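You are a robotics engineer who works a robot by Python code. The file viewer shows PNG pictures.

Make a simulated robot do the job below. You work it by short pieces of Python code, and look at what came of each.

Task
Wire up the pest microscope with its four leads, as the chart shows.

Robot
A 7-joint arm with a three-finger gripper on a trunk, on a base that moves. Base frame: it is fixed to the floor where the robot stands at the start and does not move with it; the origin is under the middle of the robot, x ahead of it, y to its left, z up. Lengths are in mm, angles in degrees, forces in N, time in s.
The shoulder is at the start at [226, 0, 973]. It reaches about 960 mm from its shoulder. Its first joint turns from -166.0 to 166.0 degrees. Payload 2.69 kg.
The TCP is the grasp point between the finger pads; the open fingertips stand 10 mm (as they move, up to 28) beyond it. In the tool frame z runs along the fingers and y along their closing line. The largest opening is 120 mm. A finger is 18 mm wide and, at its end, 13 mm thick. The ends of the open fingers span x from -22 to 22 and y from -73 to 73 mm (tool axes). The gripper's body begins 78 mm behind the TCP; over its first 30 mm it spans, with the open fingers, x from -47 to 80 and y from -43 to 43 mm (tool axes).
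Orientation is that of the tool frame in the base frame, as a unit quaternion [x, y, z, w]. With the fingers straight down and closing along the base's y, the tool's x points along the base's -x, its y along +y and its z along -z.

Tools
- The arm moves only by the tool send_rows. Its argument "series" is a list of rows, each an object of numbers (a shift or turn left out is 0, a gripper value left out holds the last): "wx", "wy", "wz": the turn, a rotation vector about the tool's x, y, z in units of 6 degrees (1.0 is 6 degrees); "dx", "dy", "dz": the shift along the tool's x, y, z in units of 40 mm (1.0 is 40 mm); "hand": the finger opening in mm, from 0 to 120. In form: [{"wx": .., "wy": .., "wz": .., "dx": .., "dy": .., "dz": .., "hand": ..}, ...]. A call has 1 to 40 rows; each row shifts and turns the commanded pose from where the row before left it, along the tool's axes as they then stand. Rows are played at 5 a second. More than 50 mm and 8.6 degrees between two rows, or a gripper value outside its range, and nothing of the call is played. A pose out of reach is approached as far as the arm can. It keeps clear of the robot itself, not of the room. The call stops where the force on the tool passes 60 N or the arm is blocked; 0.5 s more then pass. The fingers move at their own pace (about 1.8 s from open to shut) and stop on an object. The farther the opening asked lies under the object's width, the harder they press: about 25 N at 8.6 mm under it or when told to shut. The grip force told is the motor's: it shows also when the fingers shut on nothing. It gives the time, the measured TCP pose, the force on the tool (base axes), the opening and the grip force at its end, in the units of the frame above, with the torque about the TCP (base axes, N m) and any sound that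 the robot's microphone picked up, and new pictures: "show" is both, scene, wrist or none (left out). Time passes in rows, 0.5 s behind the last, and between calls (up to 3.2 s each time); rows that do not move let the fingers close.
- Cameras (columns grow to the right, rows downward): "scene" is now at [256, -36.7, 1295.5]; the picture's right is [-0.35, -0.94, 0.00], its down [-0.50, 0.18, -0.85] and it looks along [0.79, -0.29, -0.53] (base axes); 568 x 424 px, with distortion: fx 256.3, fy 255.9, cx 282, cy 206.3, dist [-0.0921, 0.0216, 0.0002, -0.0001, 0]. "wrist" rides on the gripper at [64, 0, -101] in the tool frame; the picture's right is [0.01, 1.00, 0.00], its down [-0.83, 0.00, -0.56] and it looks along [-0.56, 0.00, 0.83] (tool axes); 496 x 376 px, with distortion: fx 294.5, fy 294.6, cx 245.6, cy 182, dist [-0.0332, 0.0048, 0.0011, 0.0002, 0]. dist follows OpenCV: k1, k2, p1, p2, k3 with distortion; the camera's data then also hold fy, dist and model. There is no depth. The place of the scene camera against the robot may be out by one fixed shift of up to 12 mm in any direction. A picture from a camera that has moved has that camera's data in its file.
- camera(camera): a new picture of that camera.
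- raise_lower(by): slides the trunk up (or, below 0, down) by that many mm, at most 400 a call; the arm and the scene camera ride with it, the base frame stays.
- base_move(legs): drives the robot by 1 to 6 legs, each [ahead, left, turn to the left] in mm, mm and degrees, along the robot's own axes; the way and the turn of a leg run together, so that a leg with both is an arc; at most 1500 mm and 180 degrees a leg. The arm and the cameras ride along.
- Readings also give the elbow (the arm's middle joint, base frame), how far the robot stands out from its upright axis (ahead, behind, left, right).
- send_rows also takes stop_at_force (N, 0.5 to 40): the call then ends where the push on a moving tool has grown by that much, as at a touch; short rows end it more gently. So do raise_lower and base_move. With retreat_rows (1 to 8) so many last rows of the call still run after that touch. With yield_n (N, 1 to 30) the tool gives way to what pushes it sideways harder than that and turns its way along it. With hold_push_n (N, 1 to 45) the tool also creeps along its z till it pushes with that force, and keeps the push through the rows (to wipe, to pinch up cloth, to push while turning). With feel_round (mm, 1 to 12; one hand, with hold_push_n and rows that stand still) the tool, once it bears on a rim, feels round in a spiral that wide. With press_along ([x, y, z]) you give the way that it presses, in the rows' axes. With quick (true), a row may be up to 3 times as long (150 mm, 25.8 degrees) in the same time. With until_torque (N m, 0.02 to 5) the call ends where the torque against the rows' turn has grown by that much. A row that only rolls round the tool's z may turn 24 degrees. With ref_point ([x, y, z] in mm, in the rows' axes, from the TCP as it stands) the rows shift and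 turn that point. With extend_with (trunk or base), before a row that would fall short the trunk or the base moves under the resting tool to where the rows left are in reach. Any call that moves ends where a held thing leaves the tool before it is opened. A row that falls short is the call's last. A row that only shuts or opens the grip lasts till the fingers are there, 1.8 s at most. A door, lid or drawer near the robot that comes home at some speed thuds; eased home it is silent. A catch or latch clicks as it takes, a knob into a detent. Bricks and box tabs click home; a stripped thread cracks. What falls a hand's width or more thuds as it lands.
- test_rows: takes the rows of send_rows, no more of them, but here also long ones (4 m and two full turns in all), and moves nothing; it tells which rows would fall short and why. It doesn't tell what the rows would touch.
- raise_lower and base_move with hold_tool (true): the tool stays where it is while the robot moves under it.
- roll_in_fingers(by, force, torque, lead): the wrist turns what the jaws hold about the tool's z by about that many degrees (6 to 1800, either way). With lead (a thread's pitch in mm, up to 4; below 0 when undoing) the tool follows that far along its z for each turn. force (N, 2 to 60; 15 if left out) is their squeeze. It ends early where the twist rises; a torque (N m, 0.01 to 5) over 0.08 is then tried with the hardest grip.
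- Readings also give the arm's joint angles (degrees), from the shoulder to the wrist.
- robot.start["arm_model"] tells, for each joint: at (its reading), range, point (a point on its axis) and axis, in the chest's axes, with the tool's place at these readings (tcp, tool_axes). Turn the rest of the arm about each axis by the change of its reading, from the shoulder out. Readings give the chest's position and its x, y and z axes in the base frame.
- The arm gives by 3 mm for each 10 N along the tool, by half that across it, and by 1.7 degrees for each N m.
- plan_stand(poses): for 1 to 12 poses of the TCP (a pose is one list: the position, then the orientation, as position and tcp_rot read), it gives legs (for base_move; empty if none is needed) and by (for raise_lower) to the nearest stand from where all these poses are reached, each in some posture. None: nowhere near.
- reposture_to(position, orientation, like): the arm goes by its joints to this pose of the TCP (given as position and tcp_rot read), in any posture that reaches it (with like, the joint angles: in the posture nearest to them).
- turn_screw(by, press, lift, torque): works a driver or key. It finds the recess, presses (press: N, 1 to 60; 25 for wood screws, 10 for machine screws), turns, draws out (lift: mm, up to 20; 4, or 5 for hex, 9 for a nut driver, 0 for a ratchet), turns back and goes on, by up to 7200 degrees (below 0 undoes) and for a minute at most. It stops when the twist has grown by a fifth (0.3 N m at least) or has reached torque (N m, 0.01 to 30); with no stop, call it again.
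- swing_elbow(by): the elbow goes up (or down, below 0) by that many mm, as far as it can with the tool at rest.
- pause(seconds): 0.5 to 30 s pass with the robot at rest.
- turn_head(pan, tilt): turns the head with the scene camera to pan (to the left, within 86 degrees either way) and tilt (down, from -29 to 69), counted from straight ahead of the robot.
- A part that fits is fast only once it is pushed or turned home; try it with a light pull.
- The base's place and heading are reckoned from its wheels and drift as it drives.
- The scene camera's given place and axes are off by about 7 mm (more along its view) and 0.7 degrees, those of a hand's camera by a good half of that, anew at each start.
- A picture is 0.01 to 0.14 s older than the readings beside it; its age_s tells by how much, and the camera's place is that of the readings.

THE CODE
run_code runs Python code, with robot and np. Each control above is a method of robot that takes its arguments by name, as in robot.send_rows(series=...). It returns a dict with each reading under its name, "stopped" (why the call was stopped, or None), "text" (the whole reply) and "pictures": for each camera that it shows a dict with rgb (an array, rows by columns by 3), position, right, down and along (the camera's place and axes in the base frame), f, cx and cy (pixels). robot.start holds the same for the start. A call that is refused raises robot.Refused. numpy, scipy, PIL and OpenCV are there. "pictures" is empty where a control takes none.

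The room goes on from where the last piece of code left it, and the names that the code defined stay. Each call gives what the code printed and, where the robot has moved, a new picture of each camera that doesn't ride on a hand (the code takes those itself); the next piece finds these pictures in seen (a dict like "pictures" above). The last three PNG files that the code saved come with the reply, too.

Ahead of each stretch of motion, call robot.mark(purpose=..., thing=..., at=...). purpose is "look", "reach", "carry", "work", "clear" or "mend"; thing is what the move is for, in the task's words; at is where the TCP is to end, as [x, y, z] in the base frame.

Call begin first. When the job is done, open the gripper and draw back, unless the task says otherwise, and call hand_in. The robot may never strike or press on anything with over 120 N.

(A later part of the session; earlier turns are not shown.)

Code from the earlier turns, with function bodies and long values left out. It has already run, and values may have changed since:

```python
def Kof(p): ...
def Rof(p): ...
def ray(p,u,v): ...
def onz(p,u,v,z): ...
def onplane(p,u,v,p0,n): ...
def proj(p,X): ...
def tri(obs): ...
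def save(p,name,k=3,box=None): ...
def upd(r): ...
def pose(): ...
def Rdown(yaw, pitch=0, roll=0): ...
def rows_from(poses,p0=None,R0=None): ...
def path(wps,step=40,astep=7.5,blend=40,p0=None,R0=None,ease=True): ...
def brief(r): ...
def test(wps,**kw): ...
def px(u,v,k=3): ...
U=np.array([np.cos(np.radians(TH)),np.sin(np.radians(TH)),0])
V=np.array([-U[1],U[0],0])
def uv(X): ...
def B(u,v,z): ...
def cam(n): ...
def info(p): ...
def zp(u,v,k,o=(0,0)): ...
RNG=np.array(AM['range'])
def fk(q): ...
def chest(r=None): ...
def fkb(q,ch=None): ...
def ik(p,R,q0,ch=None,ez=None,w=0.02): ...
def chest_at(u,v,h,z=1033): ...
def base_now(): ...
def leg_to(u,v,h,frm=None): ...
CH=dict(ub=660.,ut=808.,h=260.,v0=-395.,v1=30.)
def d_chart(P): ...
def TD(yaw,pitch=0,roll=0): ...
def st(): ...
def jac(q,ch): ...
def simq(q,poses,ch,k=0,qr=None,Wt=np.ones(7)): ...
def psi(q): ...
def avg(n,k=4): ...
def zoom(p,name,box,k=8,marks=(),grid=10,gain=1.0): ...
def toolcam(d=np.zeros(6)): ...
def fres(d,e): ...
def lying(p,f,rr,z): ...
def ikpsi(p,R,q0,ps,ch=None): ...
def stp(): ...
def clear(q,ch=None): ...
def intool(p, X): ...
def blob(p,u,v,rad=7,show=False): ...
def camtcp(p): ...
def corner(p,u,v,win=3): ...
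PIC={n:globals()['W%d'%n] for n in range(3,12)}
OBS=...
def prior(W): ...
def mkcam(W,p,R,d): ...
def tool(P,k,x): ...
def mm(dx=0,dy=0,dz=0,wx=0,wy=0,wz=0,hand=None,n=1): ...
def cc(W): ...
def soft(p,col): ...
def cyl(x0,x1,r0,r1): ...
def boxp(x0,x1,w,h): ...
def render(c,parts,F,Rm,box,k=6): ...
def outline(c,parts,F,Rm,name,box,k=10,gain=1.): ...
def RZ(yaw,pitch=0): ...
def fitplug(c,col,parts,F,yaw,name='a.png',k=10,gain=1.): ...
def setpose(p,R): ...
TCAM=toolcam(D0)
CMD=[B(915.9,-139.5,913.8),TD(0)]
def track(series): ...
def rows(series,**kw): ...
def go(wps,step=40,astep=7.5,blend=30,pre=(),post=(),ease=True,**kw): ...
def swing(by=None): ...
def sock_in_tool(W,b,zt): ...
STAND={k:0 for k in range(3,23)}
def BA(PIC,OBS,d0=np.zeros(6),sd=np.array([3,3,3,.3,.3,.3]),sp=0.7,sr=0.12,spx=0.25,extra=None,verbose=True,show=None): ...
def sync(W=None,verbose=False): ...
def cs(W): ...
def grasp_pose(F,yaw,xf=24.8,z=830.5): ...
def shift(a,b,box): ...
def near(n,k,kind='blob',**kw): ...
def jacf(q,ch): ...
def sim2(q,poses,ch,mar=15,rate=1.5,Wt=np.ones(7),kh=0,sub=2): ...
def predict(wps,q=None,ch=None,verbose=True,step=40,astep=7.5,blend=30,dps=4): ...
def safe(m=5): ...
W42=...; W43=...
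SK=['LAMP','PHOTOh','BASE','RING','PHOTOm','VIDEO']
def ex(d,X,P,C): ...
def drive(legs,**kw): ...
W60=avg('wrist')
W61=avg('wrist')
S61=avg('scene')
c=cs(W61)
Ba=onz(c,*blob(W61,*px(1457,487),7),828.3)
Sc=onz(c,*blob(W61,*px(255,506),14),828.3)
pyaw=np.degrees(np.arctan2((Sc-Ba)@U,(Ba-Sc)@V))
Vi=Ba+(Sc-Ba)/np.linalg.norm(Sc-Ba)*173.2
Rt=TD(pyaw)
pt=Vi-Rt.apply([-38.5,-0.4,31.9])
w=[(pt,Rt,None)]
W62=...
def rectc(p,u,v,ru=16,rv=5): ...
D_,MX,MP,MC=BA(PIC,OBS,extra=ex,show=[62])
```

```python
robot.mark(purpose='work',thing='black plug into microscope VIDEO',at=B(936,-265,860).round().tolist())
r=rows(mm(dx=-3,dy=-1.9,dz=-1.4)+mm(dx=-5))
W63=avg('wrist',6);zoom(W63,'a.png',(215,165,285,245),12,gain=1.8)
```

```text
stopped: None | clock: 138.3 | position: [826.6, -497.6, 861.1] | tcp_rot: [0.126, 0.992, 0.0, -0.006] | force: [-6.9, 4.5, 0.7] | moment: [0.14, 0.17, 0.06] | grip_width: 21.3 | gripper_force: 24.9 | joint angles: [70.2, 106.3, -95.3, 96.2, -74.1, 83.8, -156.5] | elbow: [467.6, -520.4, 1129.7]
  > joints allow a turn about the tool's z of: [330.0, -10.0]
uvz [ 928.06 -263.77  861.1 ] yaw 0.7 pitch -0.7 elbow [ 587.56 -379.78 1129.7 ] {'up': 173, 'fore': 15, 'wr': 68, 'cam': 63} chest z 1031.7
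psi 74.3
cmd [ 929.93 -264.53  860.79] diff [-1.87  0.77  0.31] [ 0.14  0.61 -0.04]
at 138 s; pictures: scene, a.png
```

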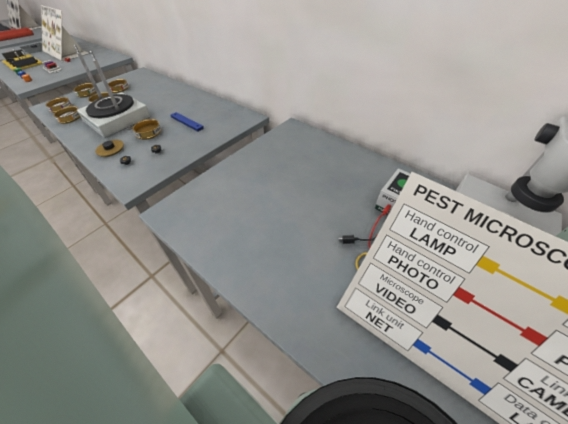

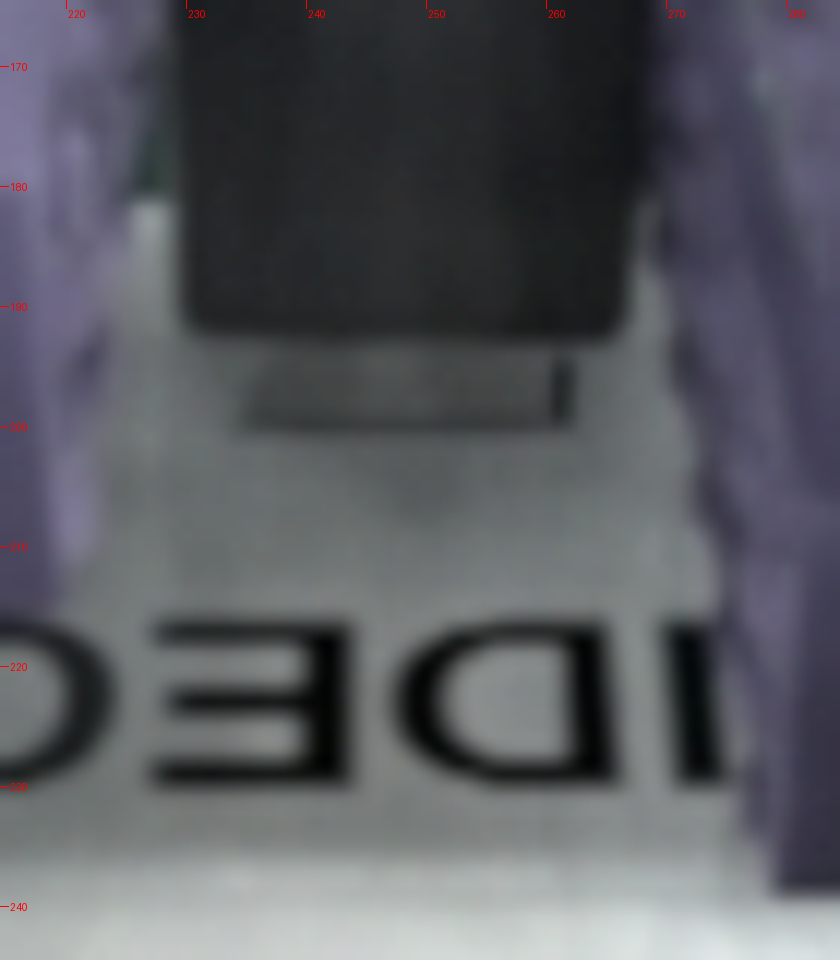

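```python
r=rows(mm(dx=-0.5,dy=0.7))
W64=avg('wrist',6);zoom(W64,'a.png',(215,165,285,245),12,gain=1.8)
```

```text
stopped: None | clock: 138.5 | position: [826.7, -497.5, 861.1] | tcp_rot: [0.126, 0.992, 0.0, -0.005] | force: [-5.7, 1.7, -0.3] | moment: [0.03, 0.11, 0.02] | grip_width: 21.3 | gripper_force: 24.6 | joint angles: [70.2, 106.3, -95.3, 96.2, -74.1, 83.8, -156.4] | elbow: [467.6, -520.4, 1129.7]
  > joints allow a turn about the tool's z of: [330.0, -10.0]
uvz [ 928.13 -263.64  861.1 ] yaw 0.7 pitch -0.6 elbow [ 587.56 -379.78 1129.7 ] {'up': 173, 'fore': 15, 'wr': 68, 'cam': 63} chest z 1031.7
psi 74.3
cmd [ 930.42 -263.83  860.79] diff [-2.29  0.18  0.31] [ 0.12  0.49 -0.04]
at 139 s; pictures: scene, a.png
```

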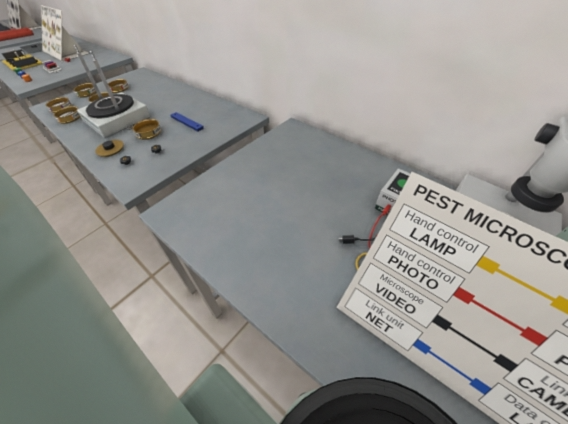

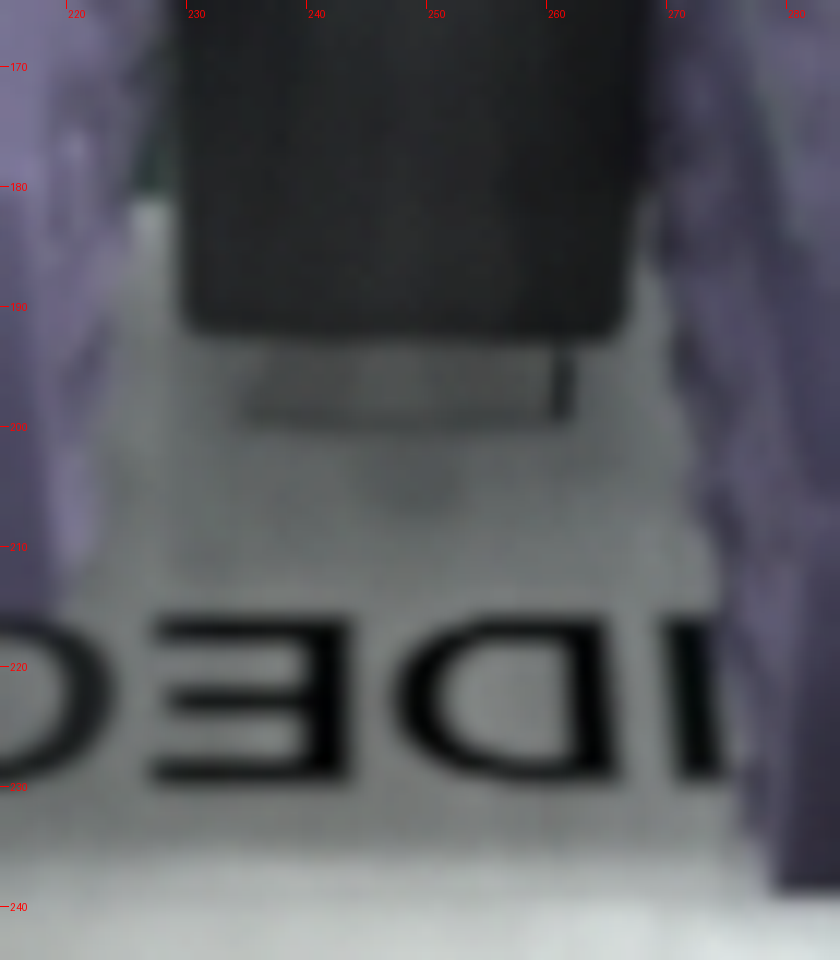

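```python
r=rows(mm(dx=-3,dy=0.2))
W65=avg('wrist',6);zoom(W65,'a.png',(215,165,285,245),12,gain=1.8)
```

```text
stopped: None | clock: 139.2 | position: [829.3, -498.2, 861.7] | tcp_rot: [0.125, 0.992, 0.0, -0.008] | force: [-9.8, 3.6, -1.0] | moment: [0.11, 0.28, 0.02] | grip_width: 21.3 | gripper_force: 24.7 | joint angles: [69.7, 106.3, -95.4, 95.6, -74.0, 84.1, -156.5] | elbow: [474.7, -520.6, 1132.4]
  > joints allow a turn about the tool's z of: [330.0, -10.0]
uvz [ 930.83 -263.64  861.7 ] yaw 0.8 pitch -0.9 elbow [ 594.47 -378.12 1132.4 ] {'up': 171, 'fore': 15, 'wr': 71, 'cam': 64} chest z 1031.7
psi 74.3
cmd [ 933.42 -263.59  860.79] diff [-2.6  -0.05  0.91] [0.17 0.83 0.07]
at 139 s; pictures: scene, a.png
```

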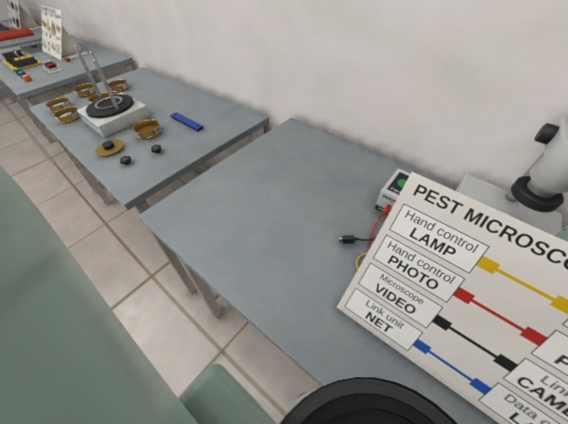

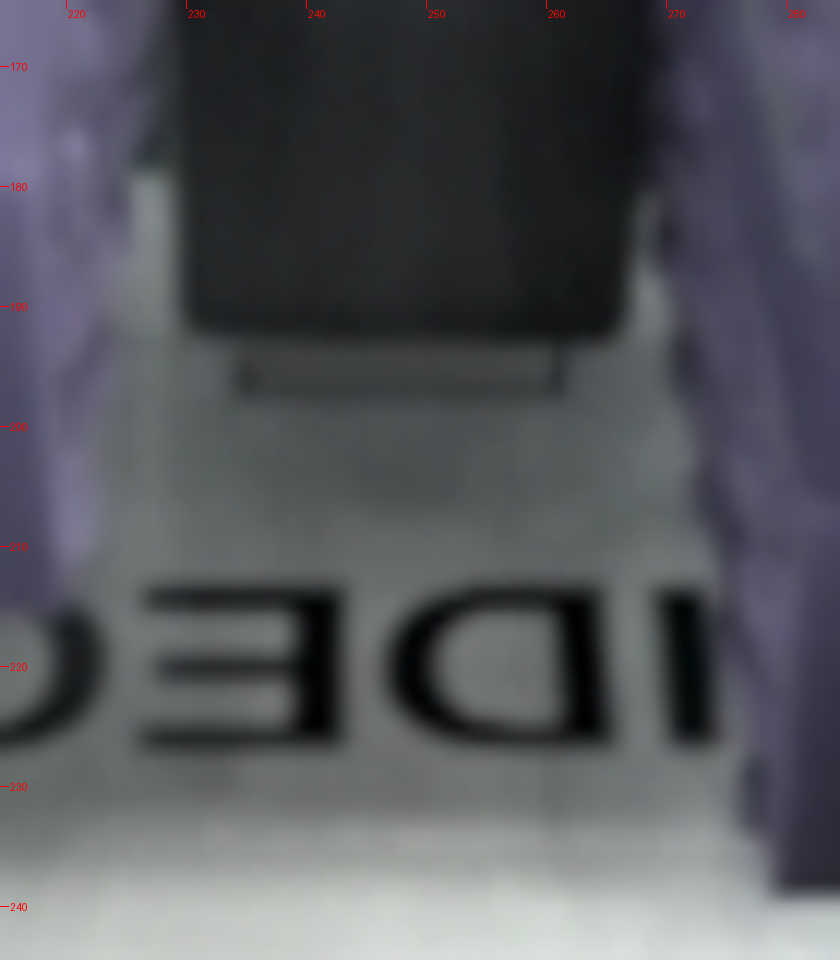

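```python
r=rows(mm(dx=-8.3,dz=0.3,n=2))
W66=avg('wrist',6);zoom(W66,'a.png',(215,165,285,245),12,gain=1.8)
```

```text
stopped: None | clock: 139.9 | position: [833.1, -499.8, 862.5] | tcp_rot: [0.124, 0.992, 0.001, -0.012] | force: [-19.1, 6.3, 1.2] | moment: [0.21, 0.41, 0.17] | grip_width: 21.3 | gripper_force: 25.2 | joint angles: [68.6, 106.0, -95.7, 93.9, -73.9, 84.8, -157.2] | elbow: [477.6, -517.6, 1128.6]
  > joints allow a turn about the tool's z of: [330.0, -10.0]
  > heard: snap
uvz [ 934.91 -264.19  862.5 ] yaw 0.9 pitch -1.4 elbow [ 596.48 -374.46 1128.6 ] {'up': 163, 'fore': 13, 'wr': 79, 'cam': 71} chest z 1029.6
psi 74.4
cmd [ 941.72 -263.48  860.48] diff [-6.81 -0.71  2.02] [0.34 1.27 0.18]
at 140 s; pictures: scene, a.png
```

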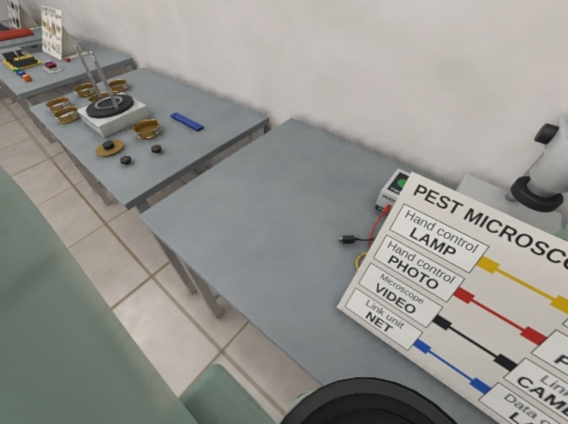

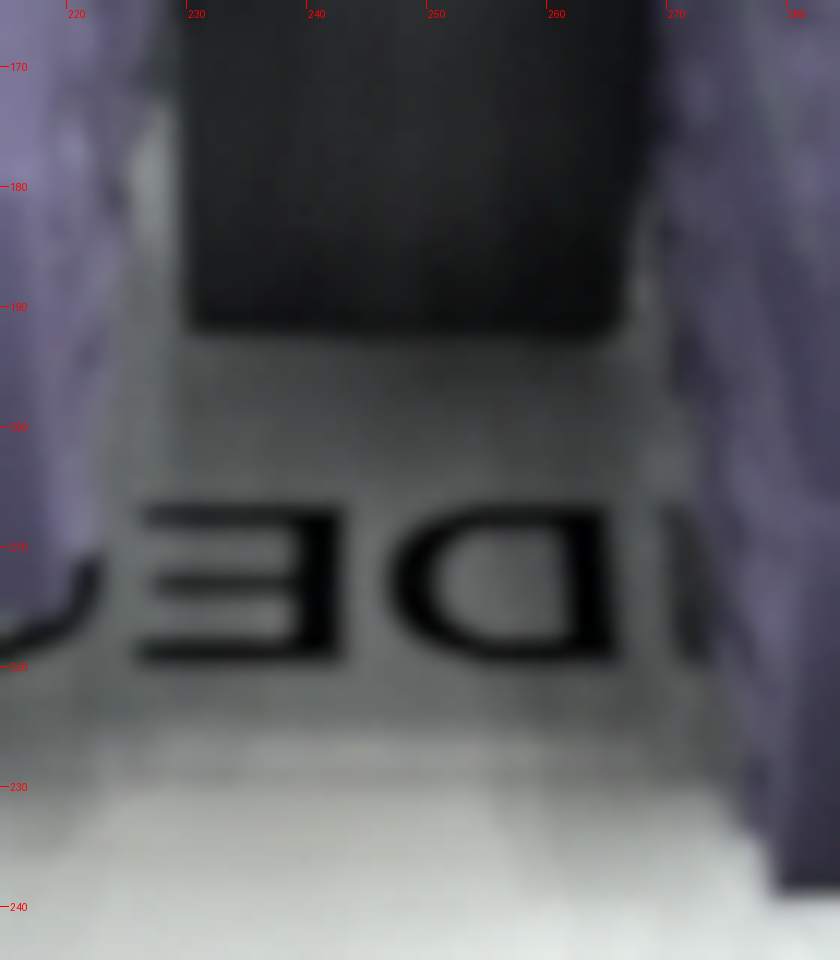

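```python
r=rows(mm(dx=8.8)+[{},{}])
W67=avg('wrist',4);zoom(W67,'a.png',(215,165,285,245),8,gain=1.8)
CH.update(v0=-387.,v1=38.)
print([uv(onz(S61,*b,808)) for b in [(342,239),(353.5,238.5)]])
for vb in (135,230,330):
    ch=chest_at(215,vb,0,1032)
    for pit in (0,-8,-15):
      for ps in (70,85):
        R_=TD(-231,pit);p_=B(800,126,805)-R_.apply([0,0,35]);x,e=ikpsi(p_,R_,np.array([60,110,-90,125,-70,80,100.]),ps,ch);c_=clear(x,ch);print(vb,pit,ps,x.round(),{k:round(float(v)) for k,v in c_.items()})
```

```text
stopped: None | clock: 140.7 | position: [833.8, -499.1, 860.4] | tcp_rot: [0.127, 0.992, -0.002, 0.0] | force: [1.7, -1.3, -2.8] | moment: [-0.06, 0.02, -0.02] | grip_width: 21.3 | gripper_force: 25.2 | joint angles: [69.7, 106.2, -95.3, 95.7, -74.6, 83.4, -156.2] | elbow: [472.0, -521.8, 1129.2]
  > mean force: [1.94, -2.01, -1.52]
  > joints allow a turn about the tool's z of: [330.0, -10.0]
uvz [ 935.4  -263.33  860.4 ] yaw 0.6 pitch 0.0 elbow [ 592.18 -379.98 1129.2 ] {'up': 169, 'fore': 14, 'wr': 73, 'cam': 68} chest z 1031.6
psi 74.4
cmd [ 932.92 -263.59  860.49] diff [ 2.48  0.26 -0.09] [-0.18 -0.05 -0.16]
[array([810.63, 110.7 , 808.  ]), array([830.22,  89.44, 808.  ])]
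135 0 70 [ 68. 111. -92. 131. -75.  75. 112.] {'up': 179, 'fore': 22, 'wr': 33, 'cam': 75}
135 0 85 [ 68.  97. -86. 131. -82.  88. 115.] {'up': 132, 'fore': 10, 'wr': 33, 'cam': 75}
135 -8 70 [ 65. 111. -91. 136. -83.  78. 121.] {'up': 168, 'fore': 44, 'wr': 54, 'cam': 62}
135 -8 85 [ 65.  97. -85. 136. -88.  92. 122.] {'up': 118, 'fore': 29, 'wr': 54, 'cam': 62}
135 -15 70 [ 62. 111. -91. 139. -89.  83. 128.] {'up': 152, 'fore': 58, 'wr': 66, 'cam': 58}
135 -15 85 [ 62.  97. -86. 139. -94.  97. 128.] {'up': 102, 'fore': 39, 'wr': 66, 'cam': 58}
230 0 70 [ 81. 111. -93. 129. -75.  75.  96.] {'up': 241, 'fore': 35, 'wr': 33, 'cam': 75}
230 0 85 [ 81.  97. -86. 129. -82.  88.  99.] {'up': 199, 'fore': 28, 'wr': 33, 'cam': 75}
230 -8 70 [ 81. 111. -91. 134. -84.  76. 104.] {'up': 239, 'fore': 64, 'wr': 54, 'cam': 62}
230 -8 85 [ 80.  97. -86. 134. -90.  90. 105.] {'up': 195, 'fore': 54, 'wr': 54, 'cam': 62}
230 -15 70 [ 79. 111. -91. 139. -91.  79. 112.] {'up': 232, 'fore': 84, 'wr': 66, 'cam': 58}
230 -15 85 [ 79.  97. -86. 139. -96.  93. 111.] {'up': 186, 'fore': 70, 'wr': 66, 'cam': 58}
330 0 70 [ 91. 110. -95. 121. -75.  76.  79.] {'up': 280, 'fore': 46, 'wr': 33, 'cam': 75}
330 0 85 [ 91.  97. -87. 121. -82.  89.  82.] {'up': 250, 'fore': 43, 'wr': 33, 'cam': 75}
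330 -8 70 [ 92. 111. -93. 128. -84.  74.  87.] {'up': 287, 'fore': 79, 'wr': 54, 'cam': 62}
330 -8 85 [ 92.  97. -87. 128. -90.  88.  87.] {'up': 256, 'fore': 74, 'wr': 54, 'cam': 62}
330 -15 70 [ 93. 111. -93. 133. -92.  74.  94.] {'up': 289, 'fore': 104, 'wr': 66, 'cam': 58}
330 -15 85 [ 93.  97. -87. 133. -98.  88.  92.] {'up': 258, 'fore': 97, 'wr': 66, 'cam': 58}
at 141 s; pictures: scene, a.png
```

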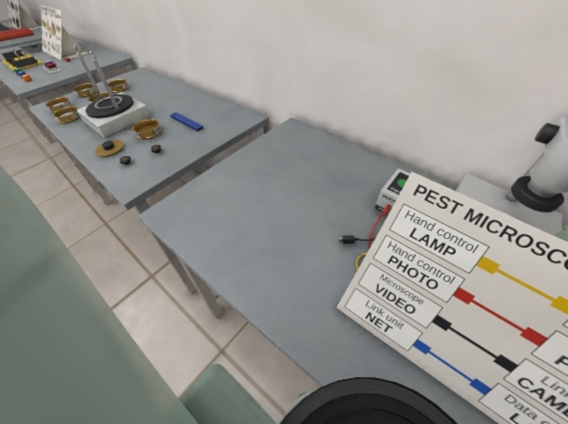

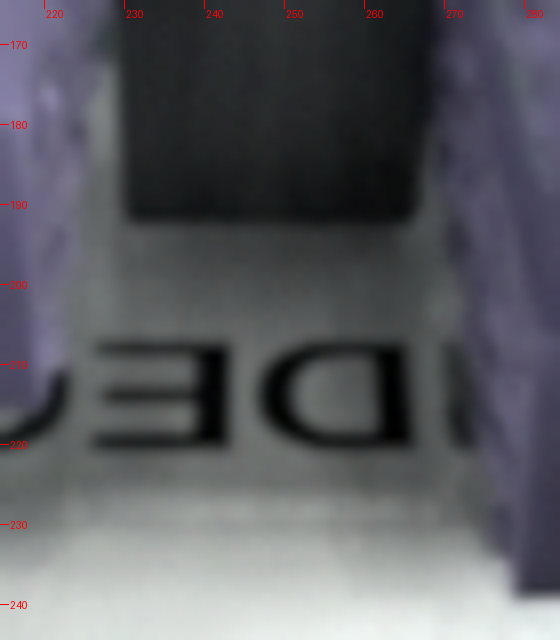

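```python
robot.mark(purpose='clear',thing='black plug in VIDEO',at=B(917,-255,915).round().tolist())
w=[(B(928,-263.5,895),TD(0.5),None),(B(917,-255,915),TD(0),None)]
predict(w,step=25,blend=10)
r=go(w,step=25,blend=10,pre=mm(dx=-1.0)+[dict(hand=34)])
robot.mark(purpose='reach',thing='black lead, second plug',at=B(810,110,843).round().tolist())
r=drive([[0,300,0]])
W68=avg('wrist');sync(W68);save(W68,'a.png',2);S68=avg('scene',6);save(S68,'b.png',2)
```

```text
end [  72.  109.  -89.   98.  -71.   88. -154.] psi 76 min {'up': 174, 'fore': 22, 'wr': 55, 'cam': 26, 'lim': 15, 'err': 0, 'worst': 21}
stopped: None | clock: 142.7 | position: [817.3, -485.9, 915.3] | tcp_rot: [0.132, 0.991, 0.0, 0.0] | force: [0.4, -0.6, 0.5] | moment: [0.01, 0.0, -0.01] | grip_width: 34.4 | gripper_force: 0.2 | joint angles: [72.3, 107.5, -87.5, 97.8, -72.4, 90.1, -154.1] | elbow: [456.8, -520.5, 1137.5]
  > joints allow a turn about the tool's z of: [130.0, -20.0]
uvz [ 916.02 -254.91  915.3 ] yaw 0.0 pitch 0.0 elbow [ 577.17 -382.71 1137.5 ] {'up': 188, 'fore': 52, 'wr': 54, 'cam': 25} chest z 1029.9
psi 78.2
cmd [ 917. -255.  915.] diff [-0.98  0.09  0.3 ] [-0.    0.    0.01]
stopped: None | clock: 145.4 | position: [898.2, -192.5, 915.8] | tcp_rot: [0.13, 0.992, -0.001, -0.001] | force: [-0.6, 0.8, -0.2] | moment: [-0.03, -0.04, 0.03] | grip_width: 34.4 | gripper_force: 0.1 | joint angles: [72.2, 107.5, -87.5, 97.8, -72.3, 90.1, -154.1] | elbow: [538.6, -231.2, 1140.8]
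uvz [917.27  49.44 915.8 ] yaw 0.2 pitch -0.1 elbow [ 580.35  -82.08 1140.8 ] {'up': 187, 'fore': 52, 'wr': 57, 'cam': 26} chest z 1029.7
psi 78.2
base [215.71 236.44   0.  ] 0.18152719848985122
sync [ 0.42 -0.39 -0.41] [-0.05  0.09  0.2 ] -> [917.68  49.05 915.39]
at 145 s; pictures: scene, a.png, b.png
```

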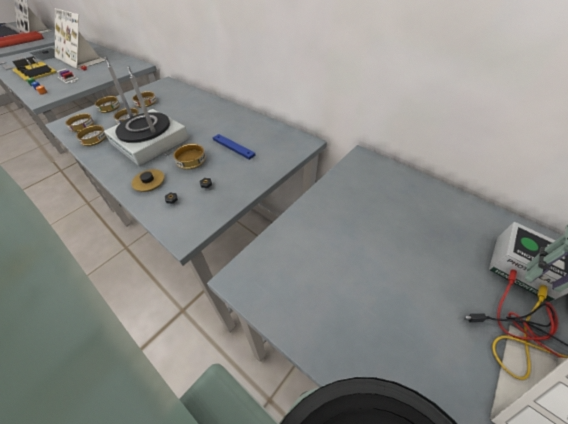

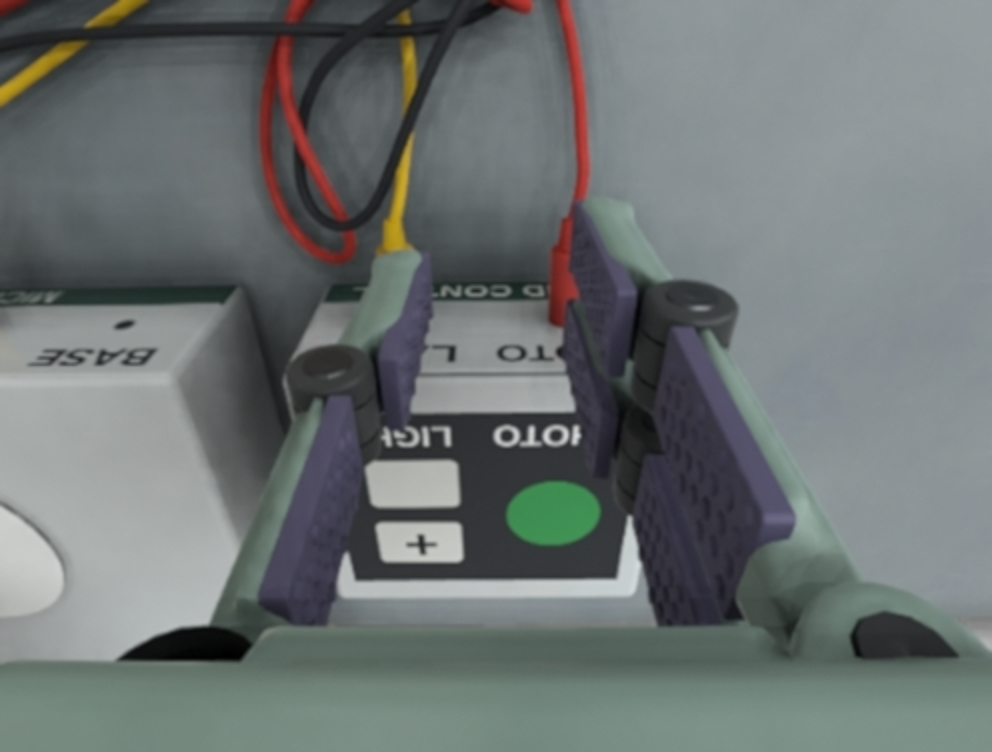

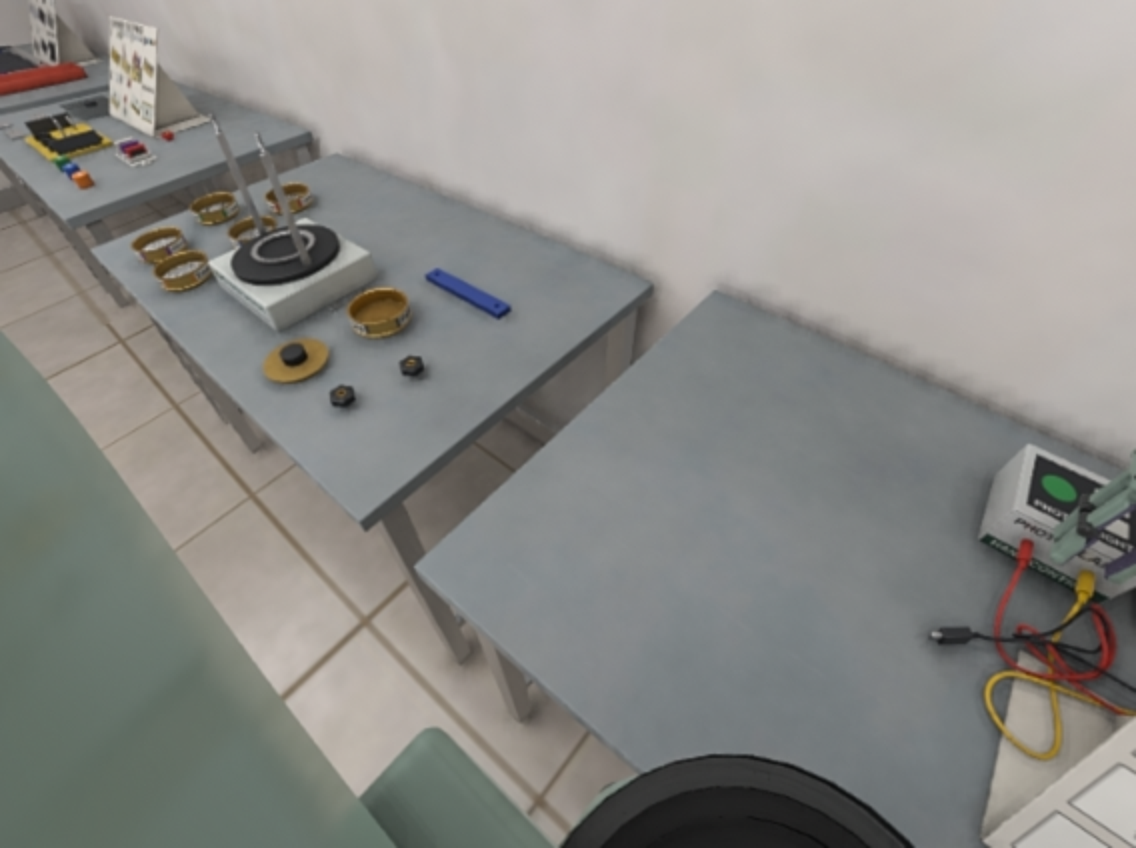

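```python
robot.mark(purpose='look',thing='black lead, second plug',at=pose()[0].round().tolist())
r=upd(robot.turn_head(pan=-8,tilt=52));S69=avg('scene',8)
q=proj(S69,B(860,50,805))[0];print(q)
zoom(S69,'a.png',(int(q[0])-60,int(q[1])-55,int(q[0])+60,int(q[1])+55),10,gain=1.5)
```

```text
[326.45 199.88]
at 147 s; pictures: scene, a.png
```

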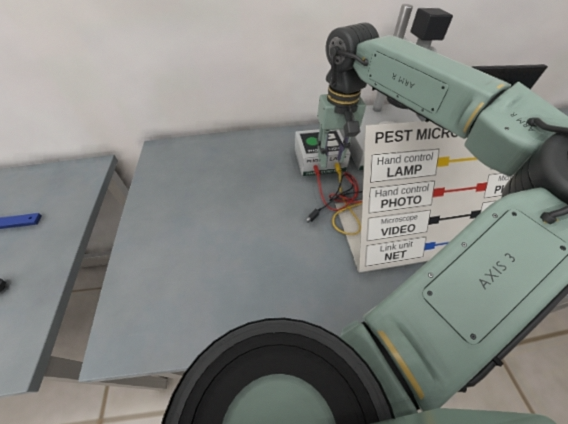

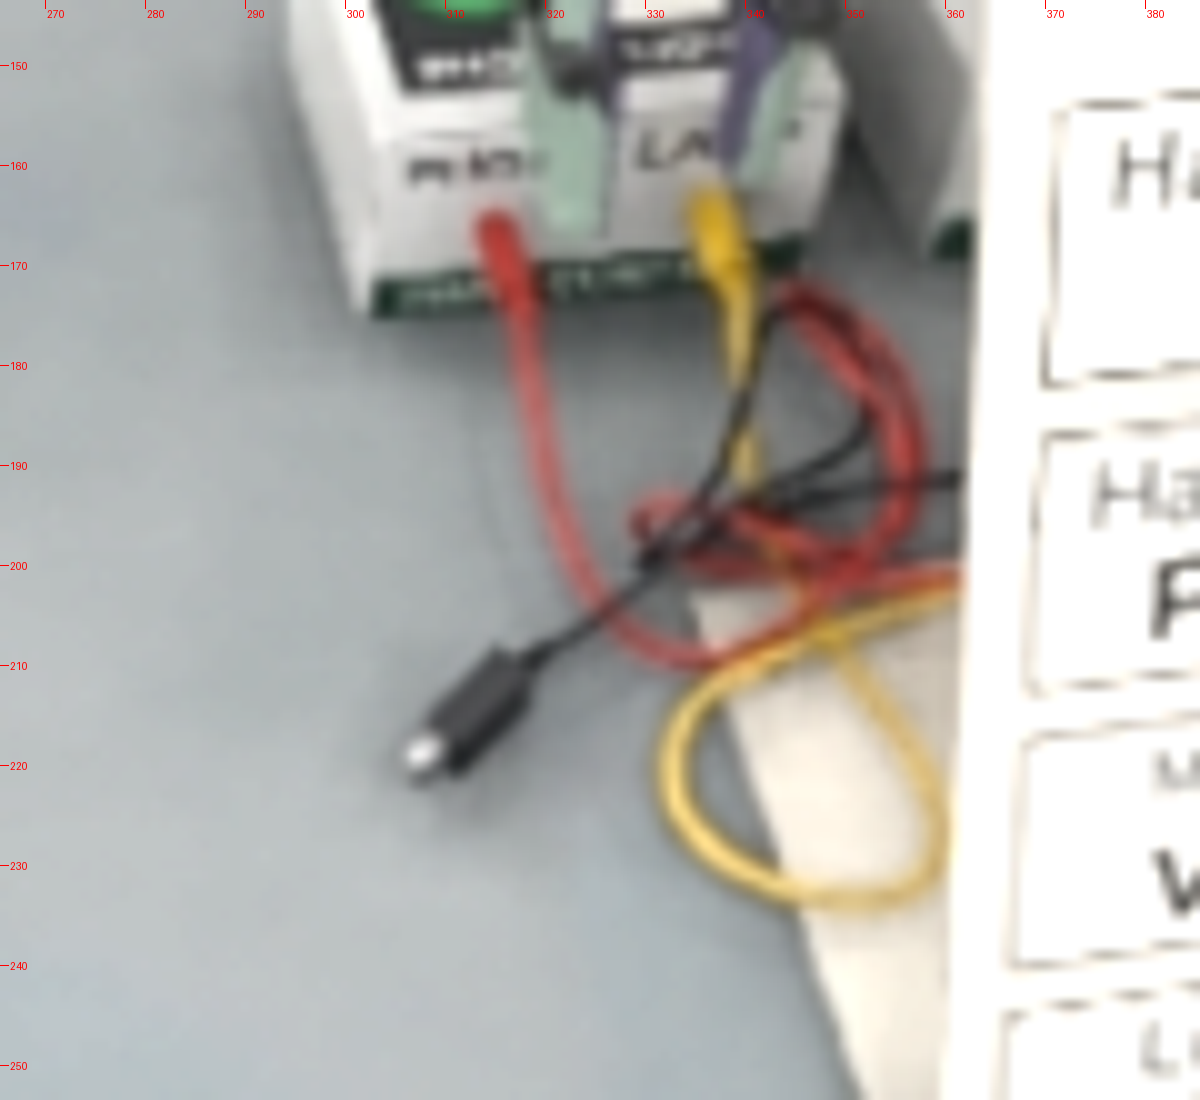

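```python
a,b=[onz(S69,*x,808) for x in [(309,217.5),(317,210.5)]];print(uv(a),uv(b),np.degrees(np.arctan2((a-b)@V,(a-b)@U)))
robot.mark(purpose='reach',thing='black lead, second plug',at=B(808,118,840).round().tolist())
Rt=TD(-227,-12);pt=B(812,113,805)-Rt.apply([0,0,35+40])
w=[(B(905,140,925),TD(-20),None),(B(860,200,925),TD(-120),30),(pt,Rt,30)]
q=predict(w,step=40,astep=8,blend=40)
predict([(pt+Rt.apply([0,0,40]),Rt,None)],q=q)
predict(w,step=40,astep=8,blend=40)
if safe(15):
    r=go(w,step=40,astep=8,blend=40)
    W70=avg('wrist',6);sync(W70);save(W70,'a.png',2);zoom(W70,'b.png',(190,70,310,200),8,gain=1.6)
```

```text
[808.87 107.09 808.  ] [827.25  82.9  808.  ] 127.24078479640846
end [ 83. 108. -83. 134. -84.  84. 100.] psi 75 min {'up': 168, 'fore': 56, 'wr': 49, 'cam': 25, 'lim': 13, 'err': 0, 'worst': 55}
end [ 82. 105. -89. 134. -90.  82. 101.] psi 76 min {'up': 227, 'fore': 61, 'wr': 49, 'cam': 66, 'lim': 13, 'err': 0, 'worst': 61}
end [ 83. 108. -83. 134. -84.  84. 100.] psi 75 min {'up': 168, 'fore': 56, 'wr': 49, 'cam': 25, 'lim': 13, 'err': 0, 'worst': 55}
stopped: None | clock: 153.5 | position: [805.6, -91.4, 877.5] | tcp_rot: [0.852, -0.513, 0.091, 0.054] | force: [-0.2, 0.8, -0.5] | moment: [-0.04, 0.0, 0.01] | grip_width: 29.6 | gripper_force: 0.1 | joint angles: [83.1, 107.7, -83.0, 134.4, -84.7, 84.5, 99.9] | elbow: [473.9, -230.8, 1142.3]
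  > joints allow a turn about the tool's z of: [70.0, -270.0]
uvz [801.42 122.76 877.5 ] yaw 133.1 pitch -12.1 elbow [ 517.8   -98.64 1142.3 ] {'up': 244, 'fore': 83, 'wr': 48, 'cam': 45} chest z 1030.2
psi 76.0
cmd [801.37 124.4  878.36] diff [ 0.06 -1.65 -0.86] [-0.09 -0.14  0.08]
sync [ 0.22 -1.29 -0.49] [-0.11 -0.11  0.06] -> [801.59 123.12 877.87]
at 153 s; pictures: scene, a.png, b.png
```

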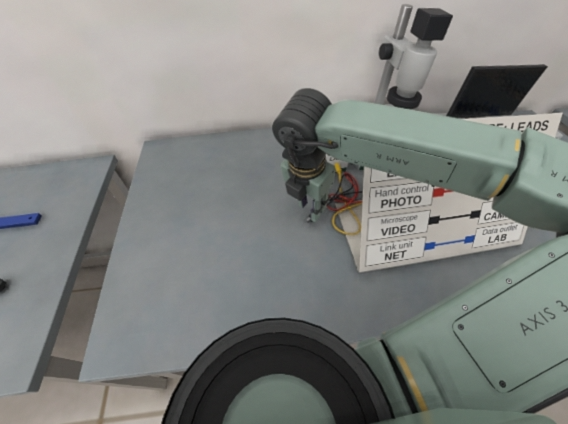

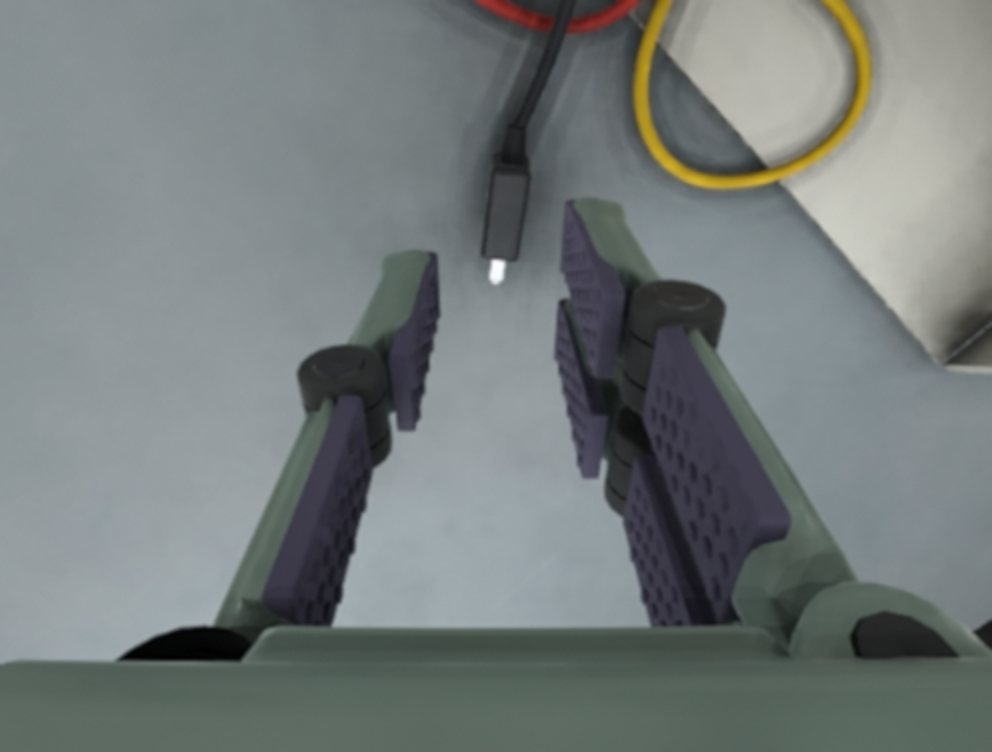

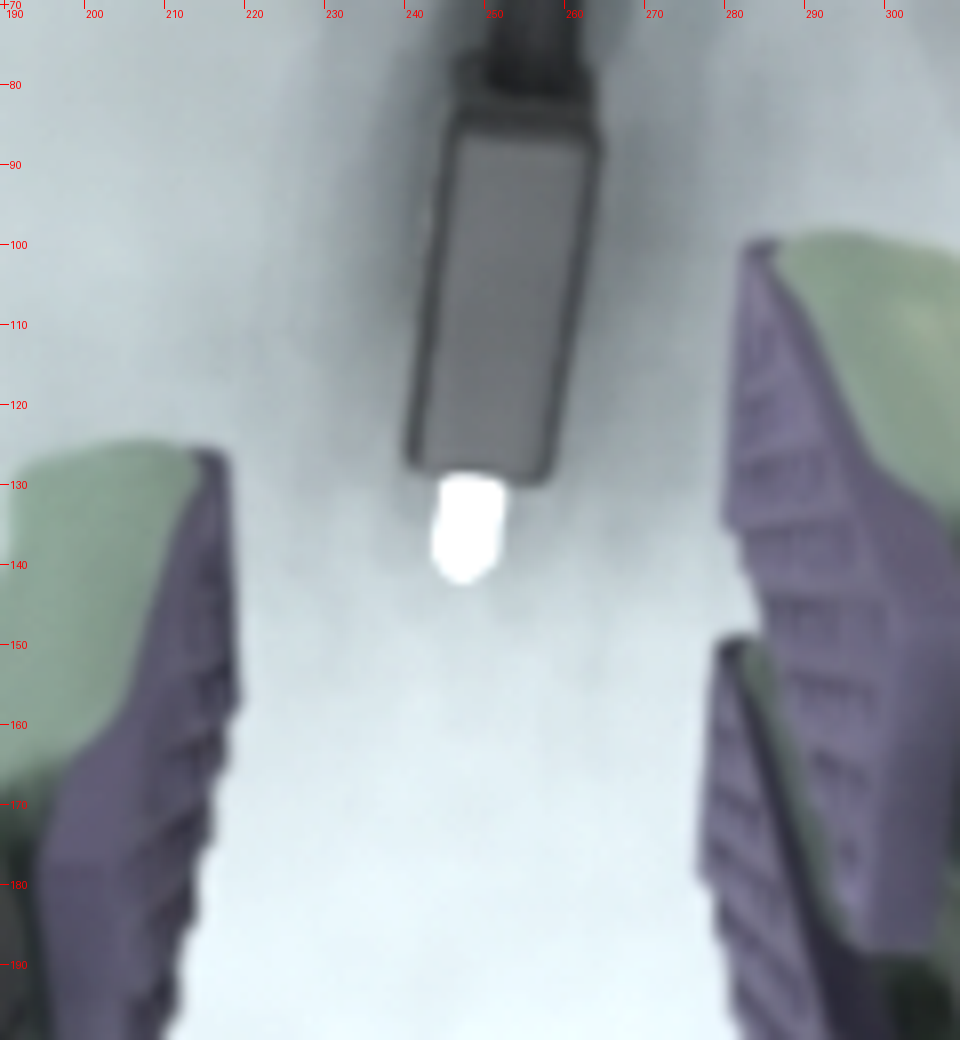

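```python
W=cam('wrist'); S=cam('scene')
save(W,'a.png',2); save(S,'b.png',2)
print(uv(CMD[0]))
```

```text
[801.59 123.12 877.87]
at 153 s; pictures: a.png, b.png
```

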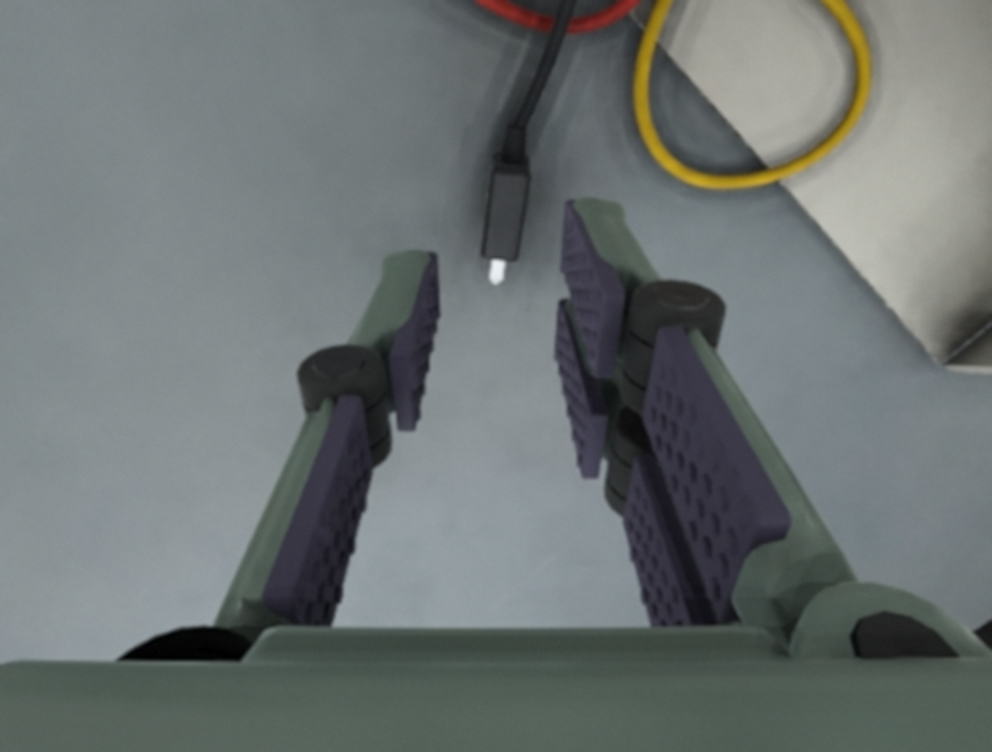

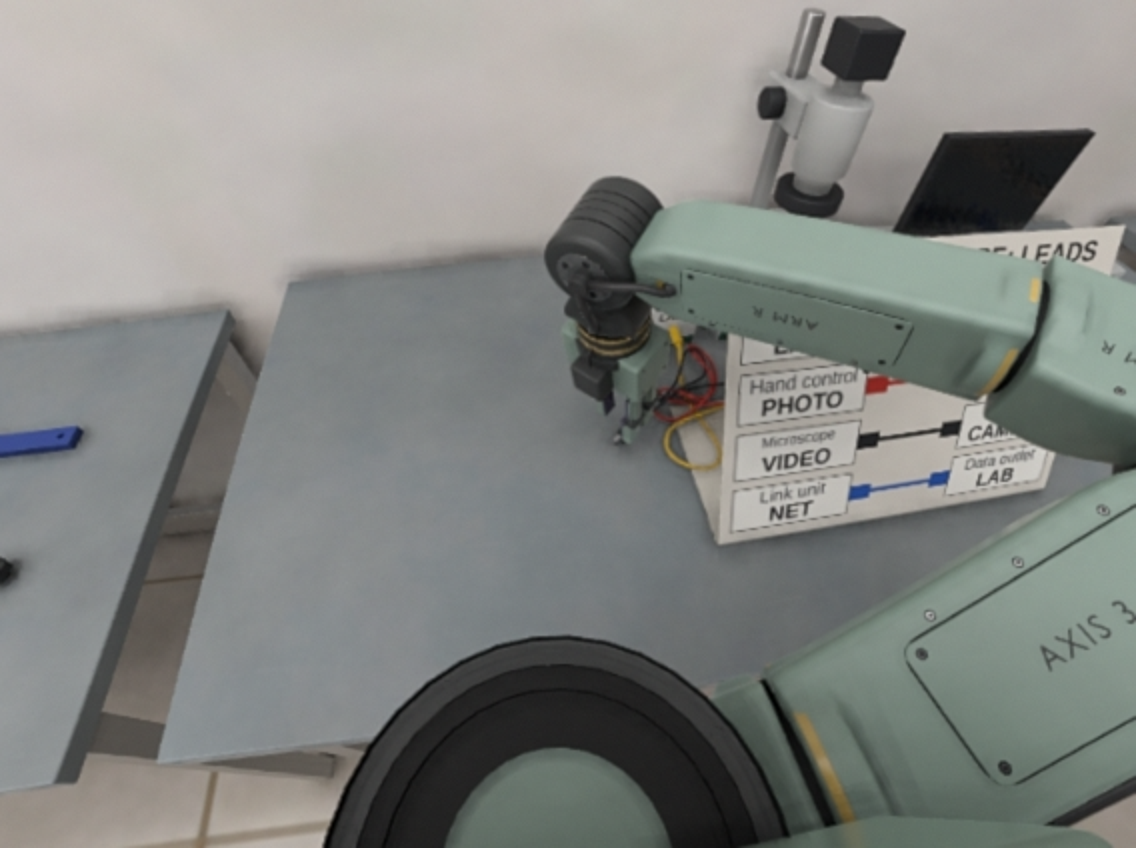

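```python
W=avg('wrist',4); C=cs(W)
zoom(W,'a.png',(215,55,295,155),9,gain=1.5)
print(RNG)
cor=[onz(C,*c,814.0) for c in [(245.5,85),(264.5,86.5),(240.5,128),(258.5,130)]]
for c in cor: print(uv(c))
F,d,yaw=lying(C,(249.5,129),(255,85.7),814.0)
PC=np.mean(cor,0); print(uv(PC))
def tip_pose(P,R,ext=35.3): return P-R.apply([0,0,ext]),R
for pit,rol in [(0,0),(-6,0),(-12,0),(-6,5),(-6,-5),(0,10),(0,-10)]:
    R=TD(yaw-360,pit,rol); p,_=tip_pose(PC-[0,0,6.5],R)
    print(pit,rol,uv(p),uv(R.apply([0,0,-100])),end=' '); predict([(p,R,26)])
```

```text
[[-164.  164.]
 [ -66.  124.]
 [-147.  147.]
 [   2.  147.]
 [-164.  164.]
 [-115.  115.]
 [-172.  172.]]
[826.17  99.61 814.  ]
[817.65  92.75 814.  ]
[811.42 119.77 814.  ]
[802.66 113.22 814.  ]
front [807.04 116.5  814.  ] len 25.2 yaw 126.2
[814.48 106.34 814.  ]
0 0 [814.48 106.34 842.8 ] [  0.   0. 100.] end [ 82. 102. -88. 124. -79.  85.  96.] psi 80 min {'up': 217, 'fore': 13, 'wr': 14, 'cam': 51, 'lim': 15, 'err': 0, 'worst': 12}
-6 0 [812.29 109.31 842.61] [-6.18  8.43 99.45] end [ 82. 104. -89. 129. -84.  84. 101.] psi 78 min {'up': 222, 'fore': 36, 'wr': 33, 'cam': 49, 'lim': 14, 'err': 0, 'worst': 35}
-12 0 [810.14 112.26 842.03] [-12.28  16.77  97.81] end [ 81. 106. -89. 133. -89.  83. 106.] psi 76 min {'up': 225, 'fore': 56, 'wr': 47, 'cam': 58, 'lim': 14, 'err': 0, 'worst': 56}
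-6 5 [814.76 111.12 842.47] [ 0.82 13.55 99.07] end [ 78. 106. -90. 126. -82.  87. 102.] psi 76 min {'up': 206, 'fore': 32, 'wr': 46, 'cam': 52, 'lim': 15, 'err': 0, 'worst': 31}
-6 -5 [809.83 107.51 842.47] [-13.17   3.31  99.07] end [ 86. 101. -87. 131. -86.  81. 100.] psi 81 min {'up': 236, 'fore': 38, 'wr': 20, 'cam': 46, 'lim': 13, 'err': 0, 'worst': 38}
0 10 [819.42 109.96 842.26] [14.01 10.26 98.48] end [ 74. 105. -92. 119. -76.  91.  98.] psi 76 min {'up': 185, 'fore': 10, 'wr': 47, 'cam': 52, 'lim': 15, 'err': 0, 'worst': 8}
0 -10 [809.53 102.72 842.26] [-14.01 -10.26  98.48] end [ 90.  97. -86. 129. -83.  79.  93.] psi 86 min {'up': 243, 'fore': 15, 'wr': -9, 'cam': 44, 'lim': 13, 'err': 0, 'worst': 15}
at 153 s; pictures: a.png
```

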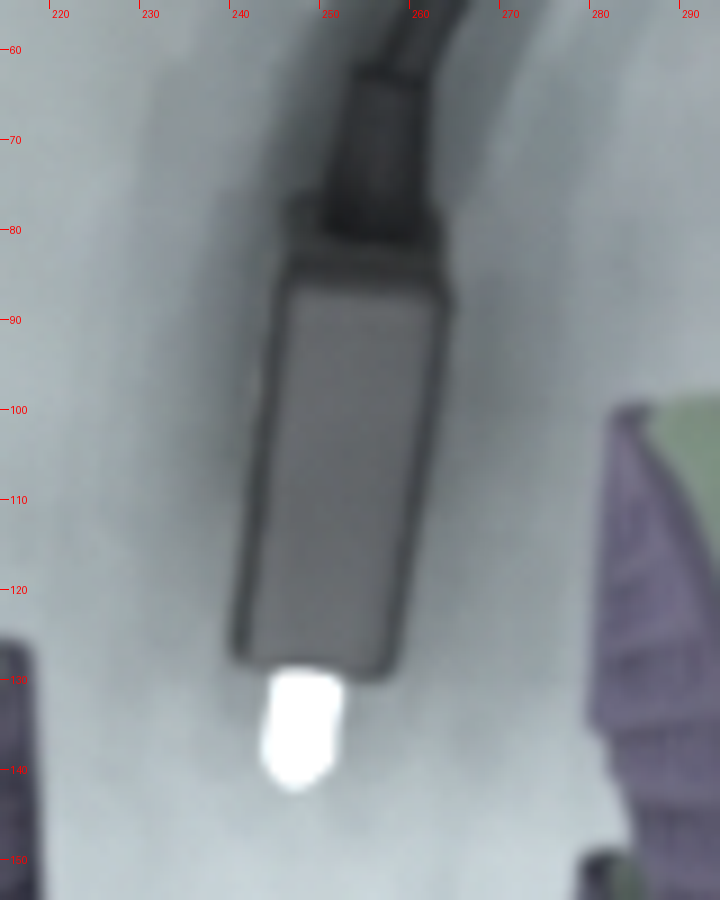

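```python
RG=TD(yaw-360,-4,0); PG,_=tip_pose(PC-[0,0,6.3],RG)
print(uv(PG))
def setdown(u,v,yw,rol=-45,lift=3):
    R=TD(yw,0,rol)
    # pad centre at the fingertips; lowest point: plug's lower corner
    Lp=20.7-6.3+0.9; s=np.sin(np.radians(abs(rol)));c=np.cos(np.radians(abs(rol)))
    h=max(Lp*c+5.25*s,(13+5.25)*s)
    # true frame: fingertips 28 beyond the TCP, table at 800.7
    P=B(u,v,800.7+h+lift); return P-R.apply([0,0,28]),R
for u,v,yw in [(800,185,-245),(800,200,-250),(810,190,-255),(830,190,-255),(820,200,-245),(840,180,-255),(850,170,-260)]:
    p,R=setdown(u,v,yw); print(u,v,yw,uv(p),np.hypot(u-930,v).round(),end=' ')
    predict([(PG,RG,26),(PG+[0,0,20],RG,0),(p+[0,0,12],R,0),(p,R,0)],blend=10)
    print('    cam',uv(p+R.apply([90,0,-115])),'wrist',uv(p+R.apply([0,0,-220])))
```

```text
[813.02 108.32 842.91]
800 185 -245 [782.06 176.63 838.03] 226.0 end [ 111.   85.  -95.  154. -114.   49.  114.] psi 93 min {'up': 223, 'fore': 31, 'wr': 24, 'cam': 7, 'lim': -7, 'err': 0, 'worst': 31}
    cam [746.39  60.7  919.35] wrist [641.07 110.89 993.59]
800 200 -250 [781.4  193.23 838.03] 239.0 end [ 107.   90.  -97.  157. -125.   51.  132.] psi 89 min {'up': 223, 'fore': 31, 'wr': 26, 'cam': 16, 'lim': -10, 'err': 0, 'worst': 30}
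    cam [735.76  80.84 919.35] wrist [635.21 140.02 993.59]
810 190 -255 [790.88 184.88 838.03] 225.0 end [ 104.   92.  -97.  157. -129.   52.  141.] psi 87 min {'up': 223, 'fore': 31, 'wr': 26, 'cam': 13, 'lim': -10, 'err': 0, 'worst': 30}
    cam [735.62  76.9  919.35] wrist [640.61 144.61 993.59]
830 190 -255 [810.88 184.88 838.03] 215.0 end [ 101.   92.  -97.  154. -129.   52.  142.] psi 86 min {'up': 223, 'fore': 31, 'wr': 26, 'cam': 20, 'lim': -7, 'err': 0, 'worst': 30}
    cam [755.62  76.9  919.35] wrist [660.61 144.61 993.59]
820 200 -245 [802.06 191.63 838.03] 228.0 end [ 105.   87.  -96.  152. -118.   49.  121.] psi 91 min {'up': 223, 'fore': 31, 'wr': 26, 'cam': 25, 'lim': -5, 'err': 0, 'worst': 31}
    cam [766.39  75.7  919.35] wrist [661.07 125.89 993.59]
840 180 -255 [820.88 174.88 838.03] 201.0 end [ 101.   92.  -97.  152. -128.   51.  139.] psi 87 min {'up': 223, 'fore': 31, 'wr': 25, 'cam': 20, 'lim': -5, 'err': 0, 'worst': 30}
    cam [765.62  66.9  919.35] wrist [670.61 134.61 993.59]
850 170 -260 [830.5  166.56 838.03] 188.0 end [  98.   94.  -97.  151. -132.   53.  148.] psi 84 min {'up': 223, 'fore': 32, 'wr': 25, 'cam': 19, 'lim': -4, 'err': 0, 'worst': 32}
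    cam [766.05  63.81 919.35] wrist [677.3  139.55 993.59]
at 153 s; pictures: none, as the robot has not moved
```

```python
print({k:(uv(v) if np.size(v)==3 else v) for k,v in SK.items()})
robot.mark(purpose='reach',thing='black lead, free plug',at=[float(x) for x in PG])
wps=[(PG,RG,20)]
predict(wps); assert safe(10)
r=go(wps,step=14,stop_at_force=4)
if not r['stopped']:
    r=rows([{'hand':0},{}],show='wrist'); W71=r['pictures']['wrist']; save(W71,'a.png',2); print(r['text'][:900])
```

```text
Traceback (most recent call last):
  File "code117", line 1, in <module>
    print({k:(uv(v) if np.size(v)==3 else v) for k,v in SK.items()})
                                                        ^^^^^^^^
AttributeError: 'list' object has no attribute 'items'
at 153 s; pictures: none, as the robot has not moved
```

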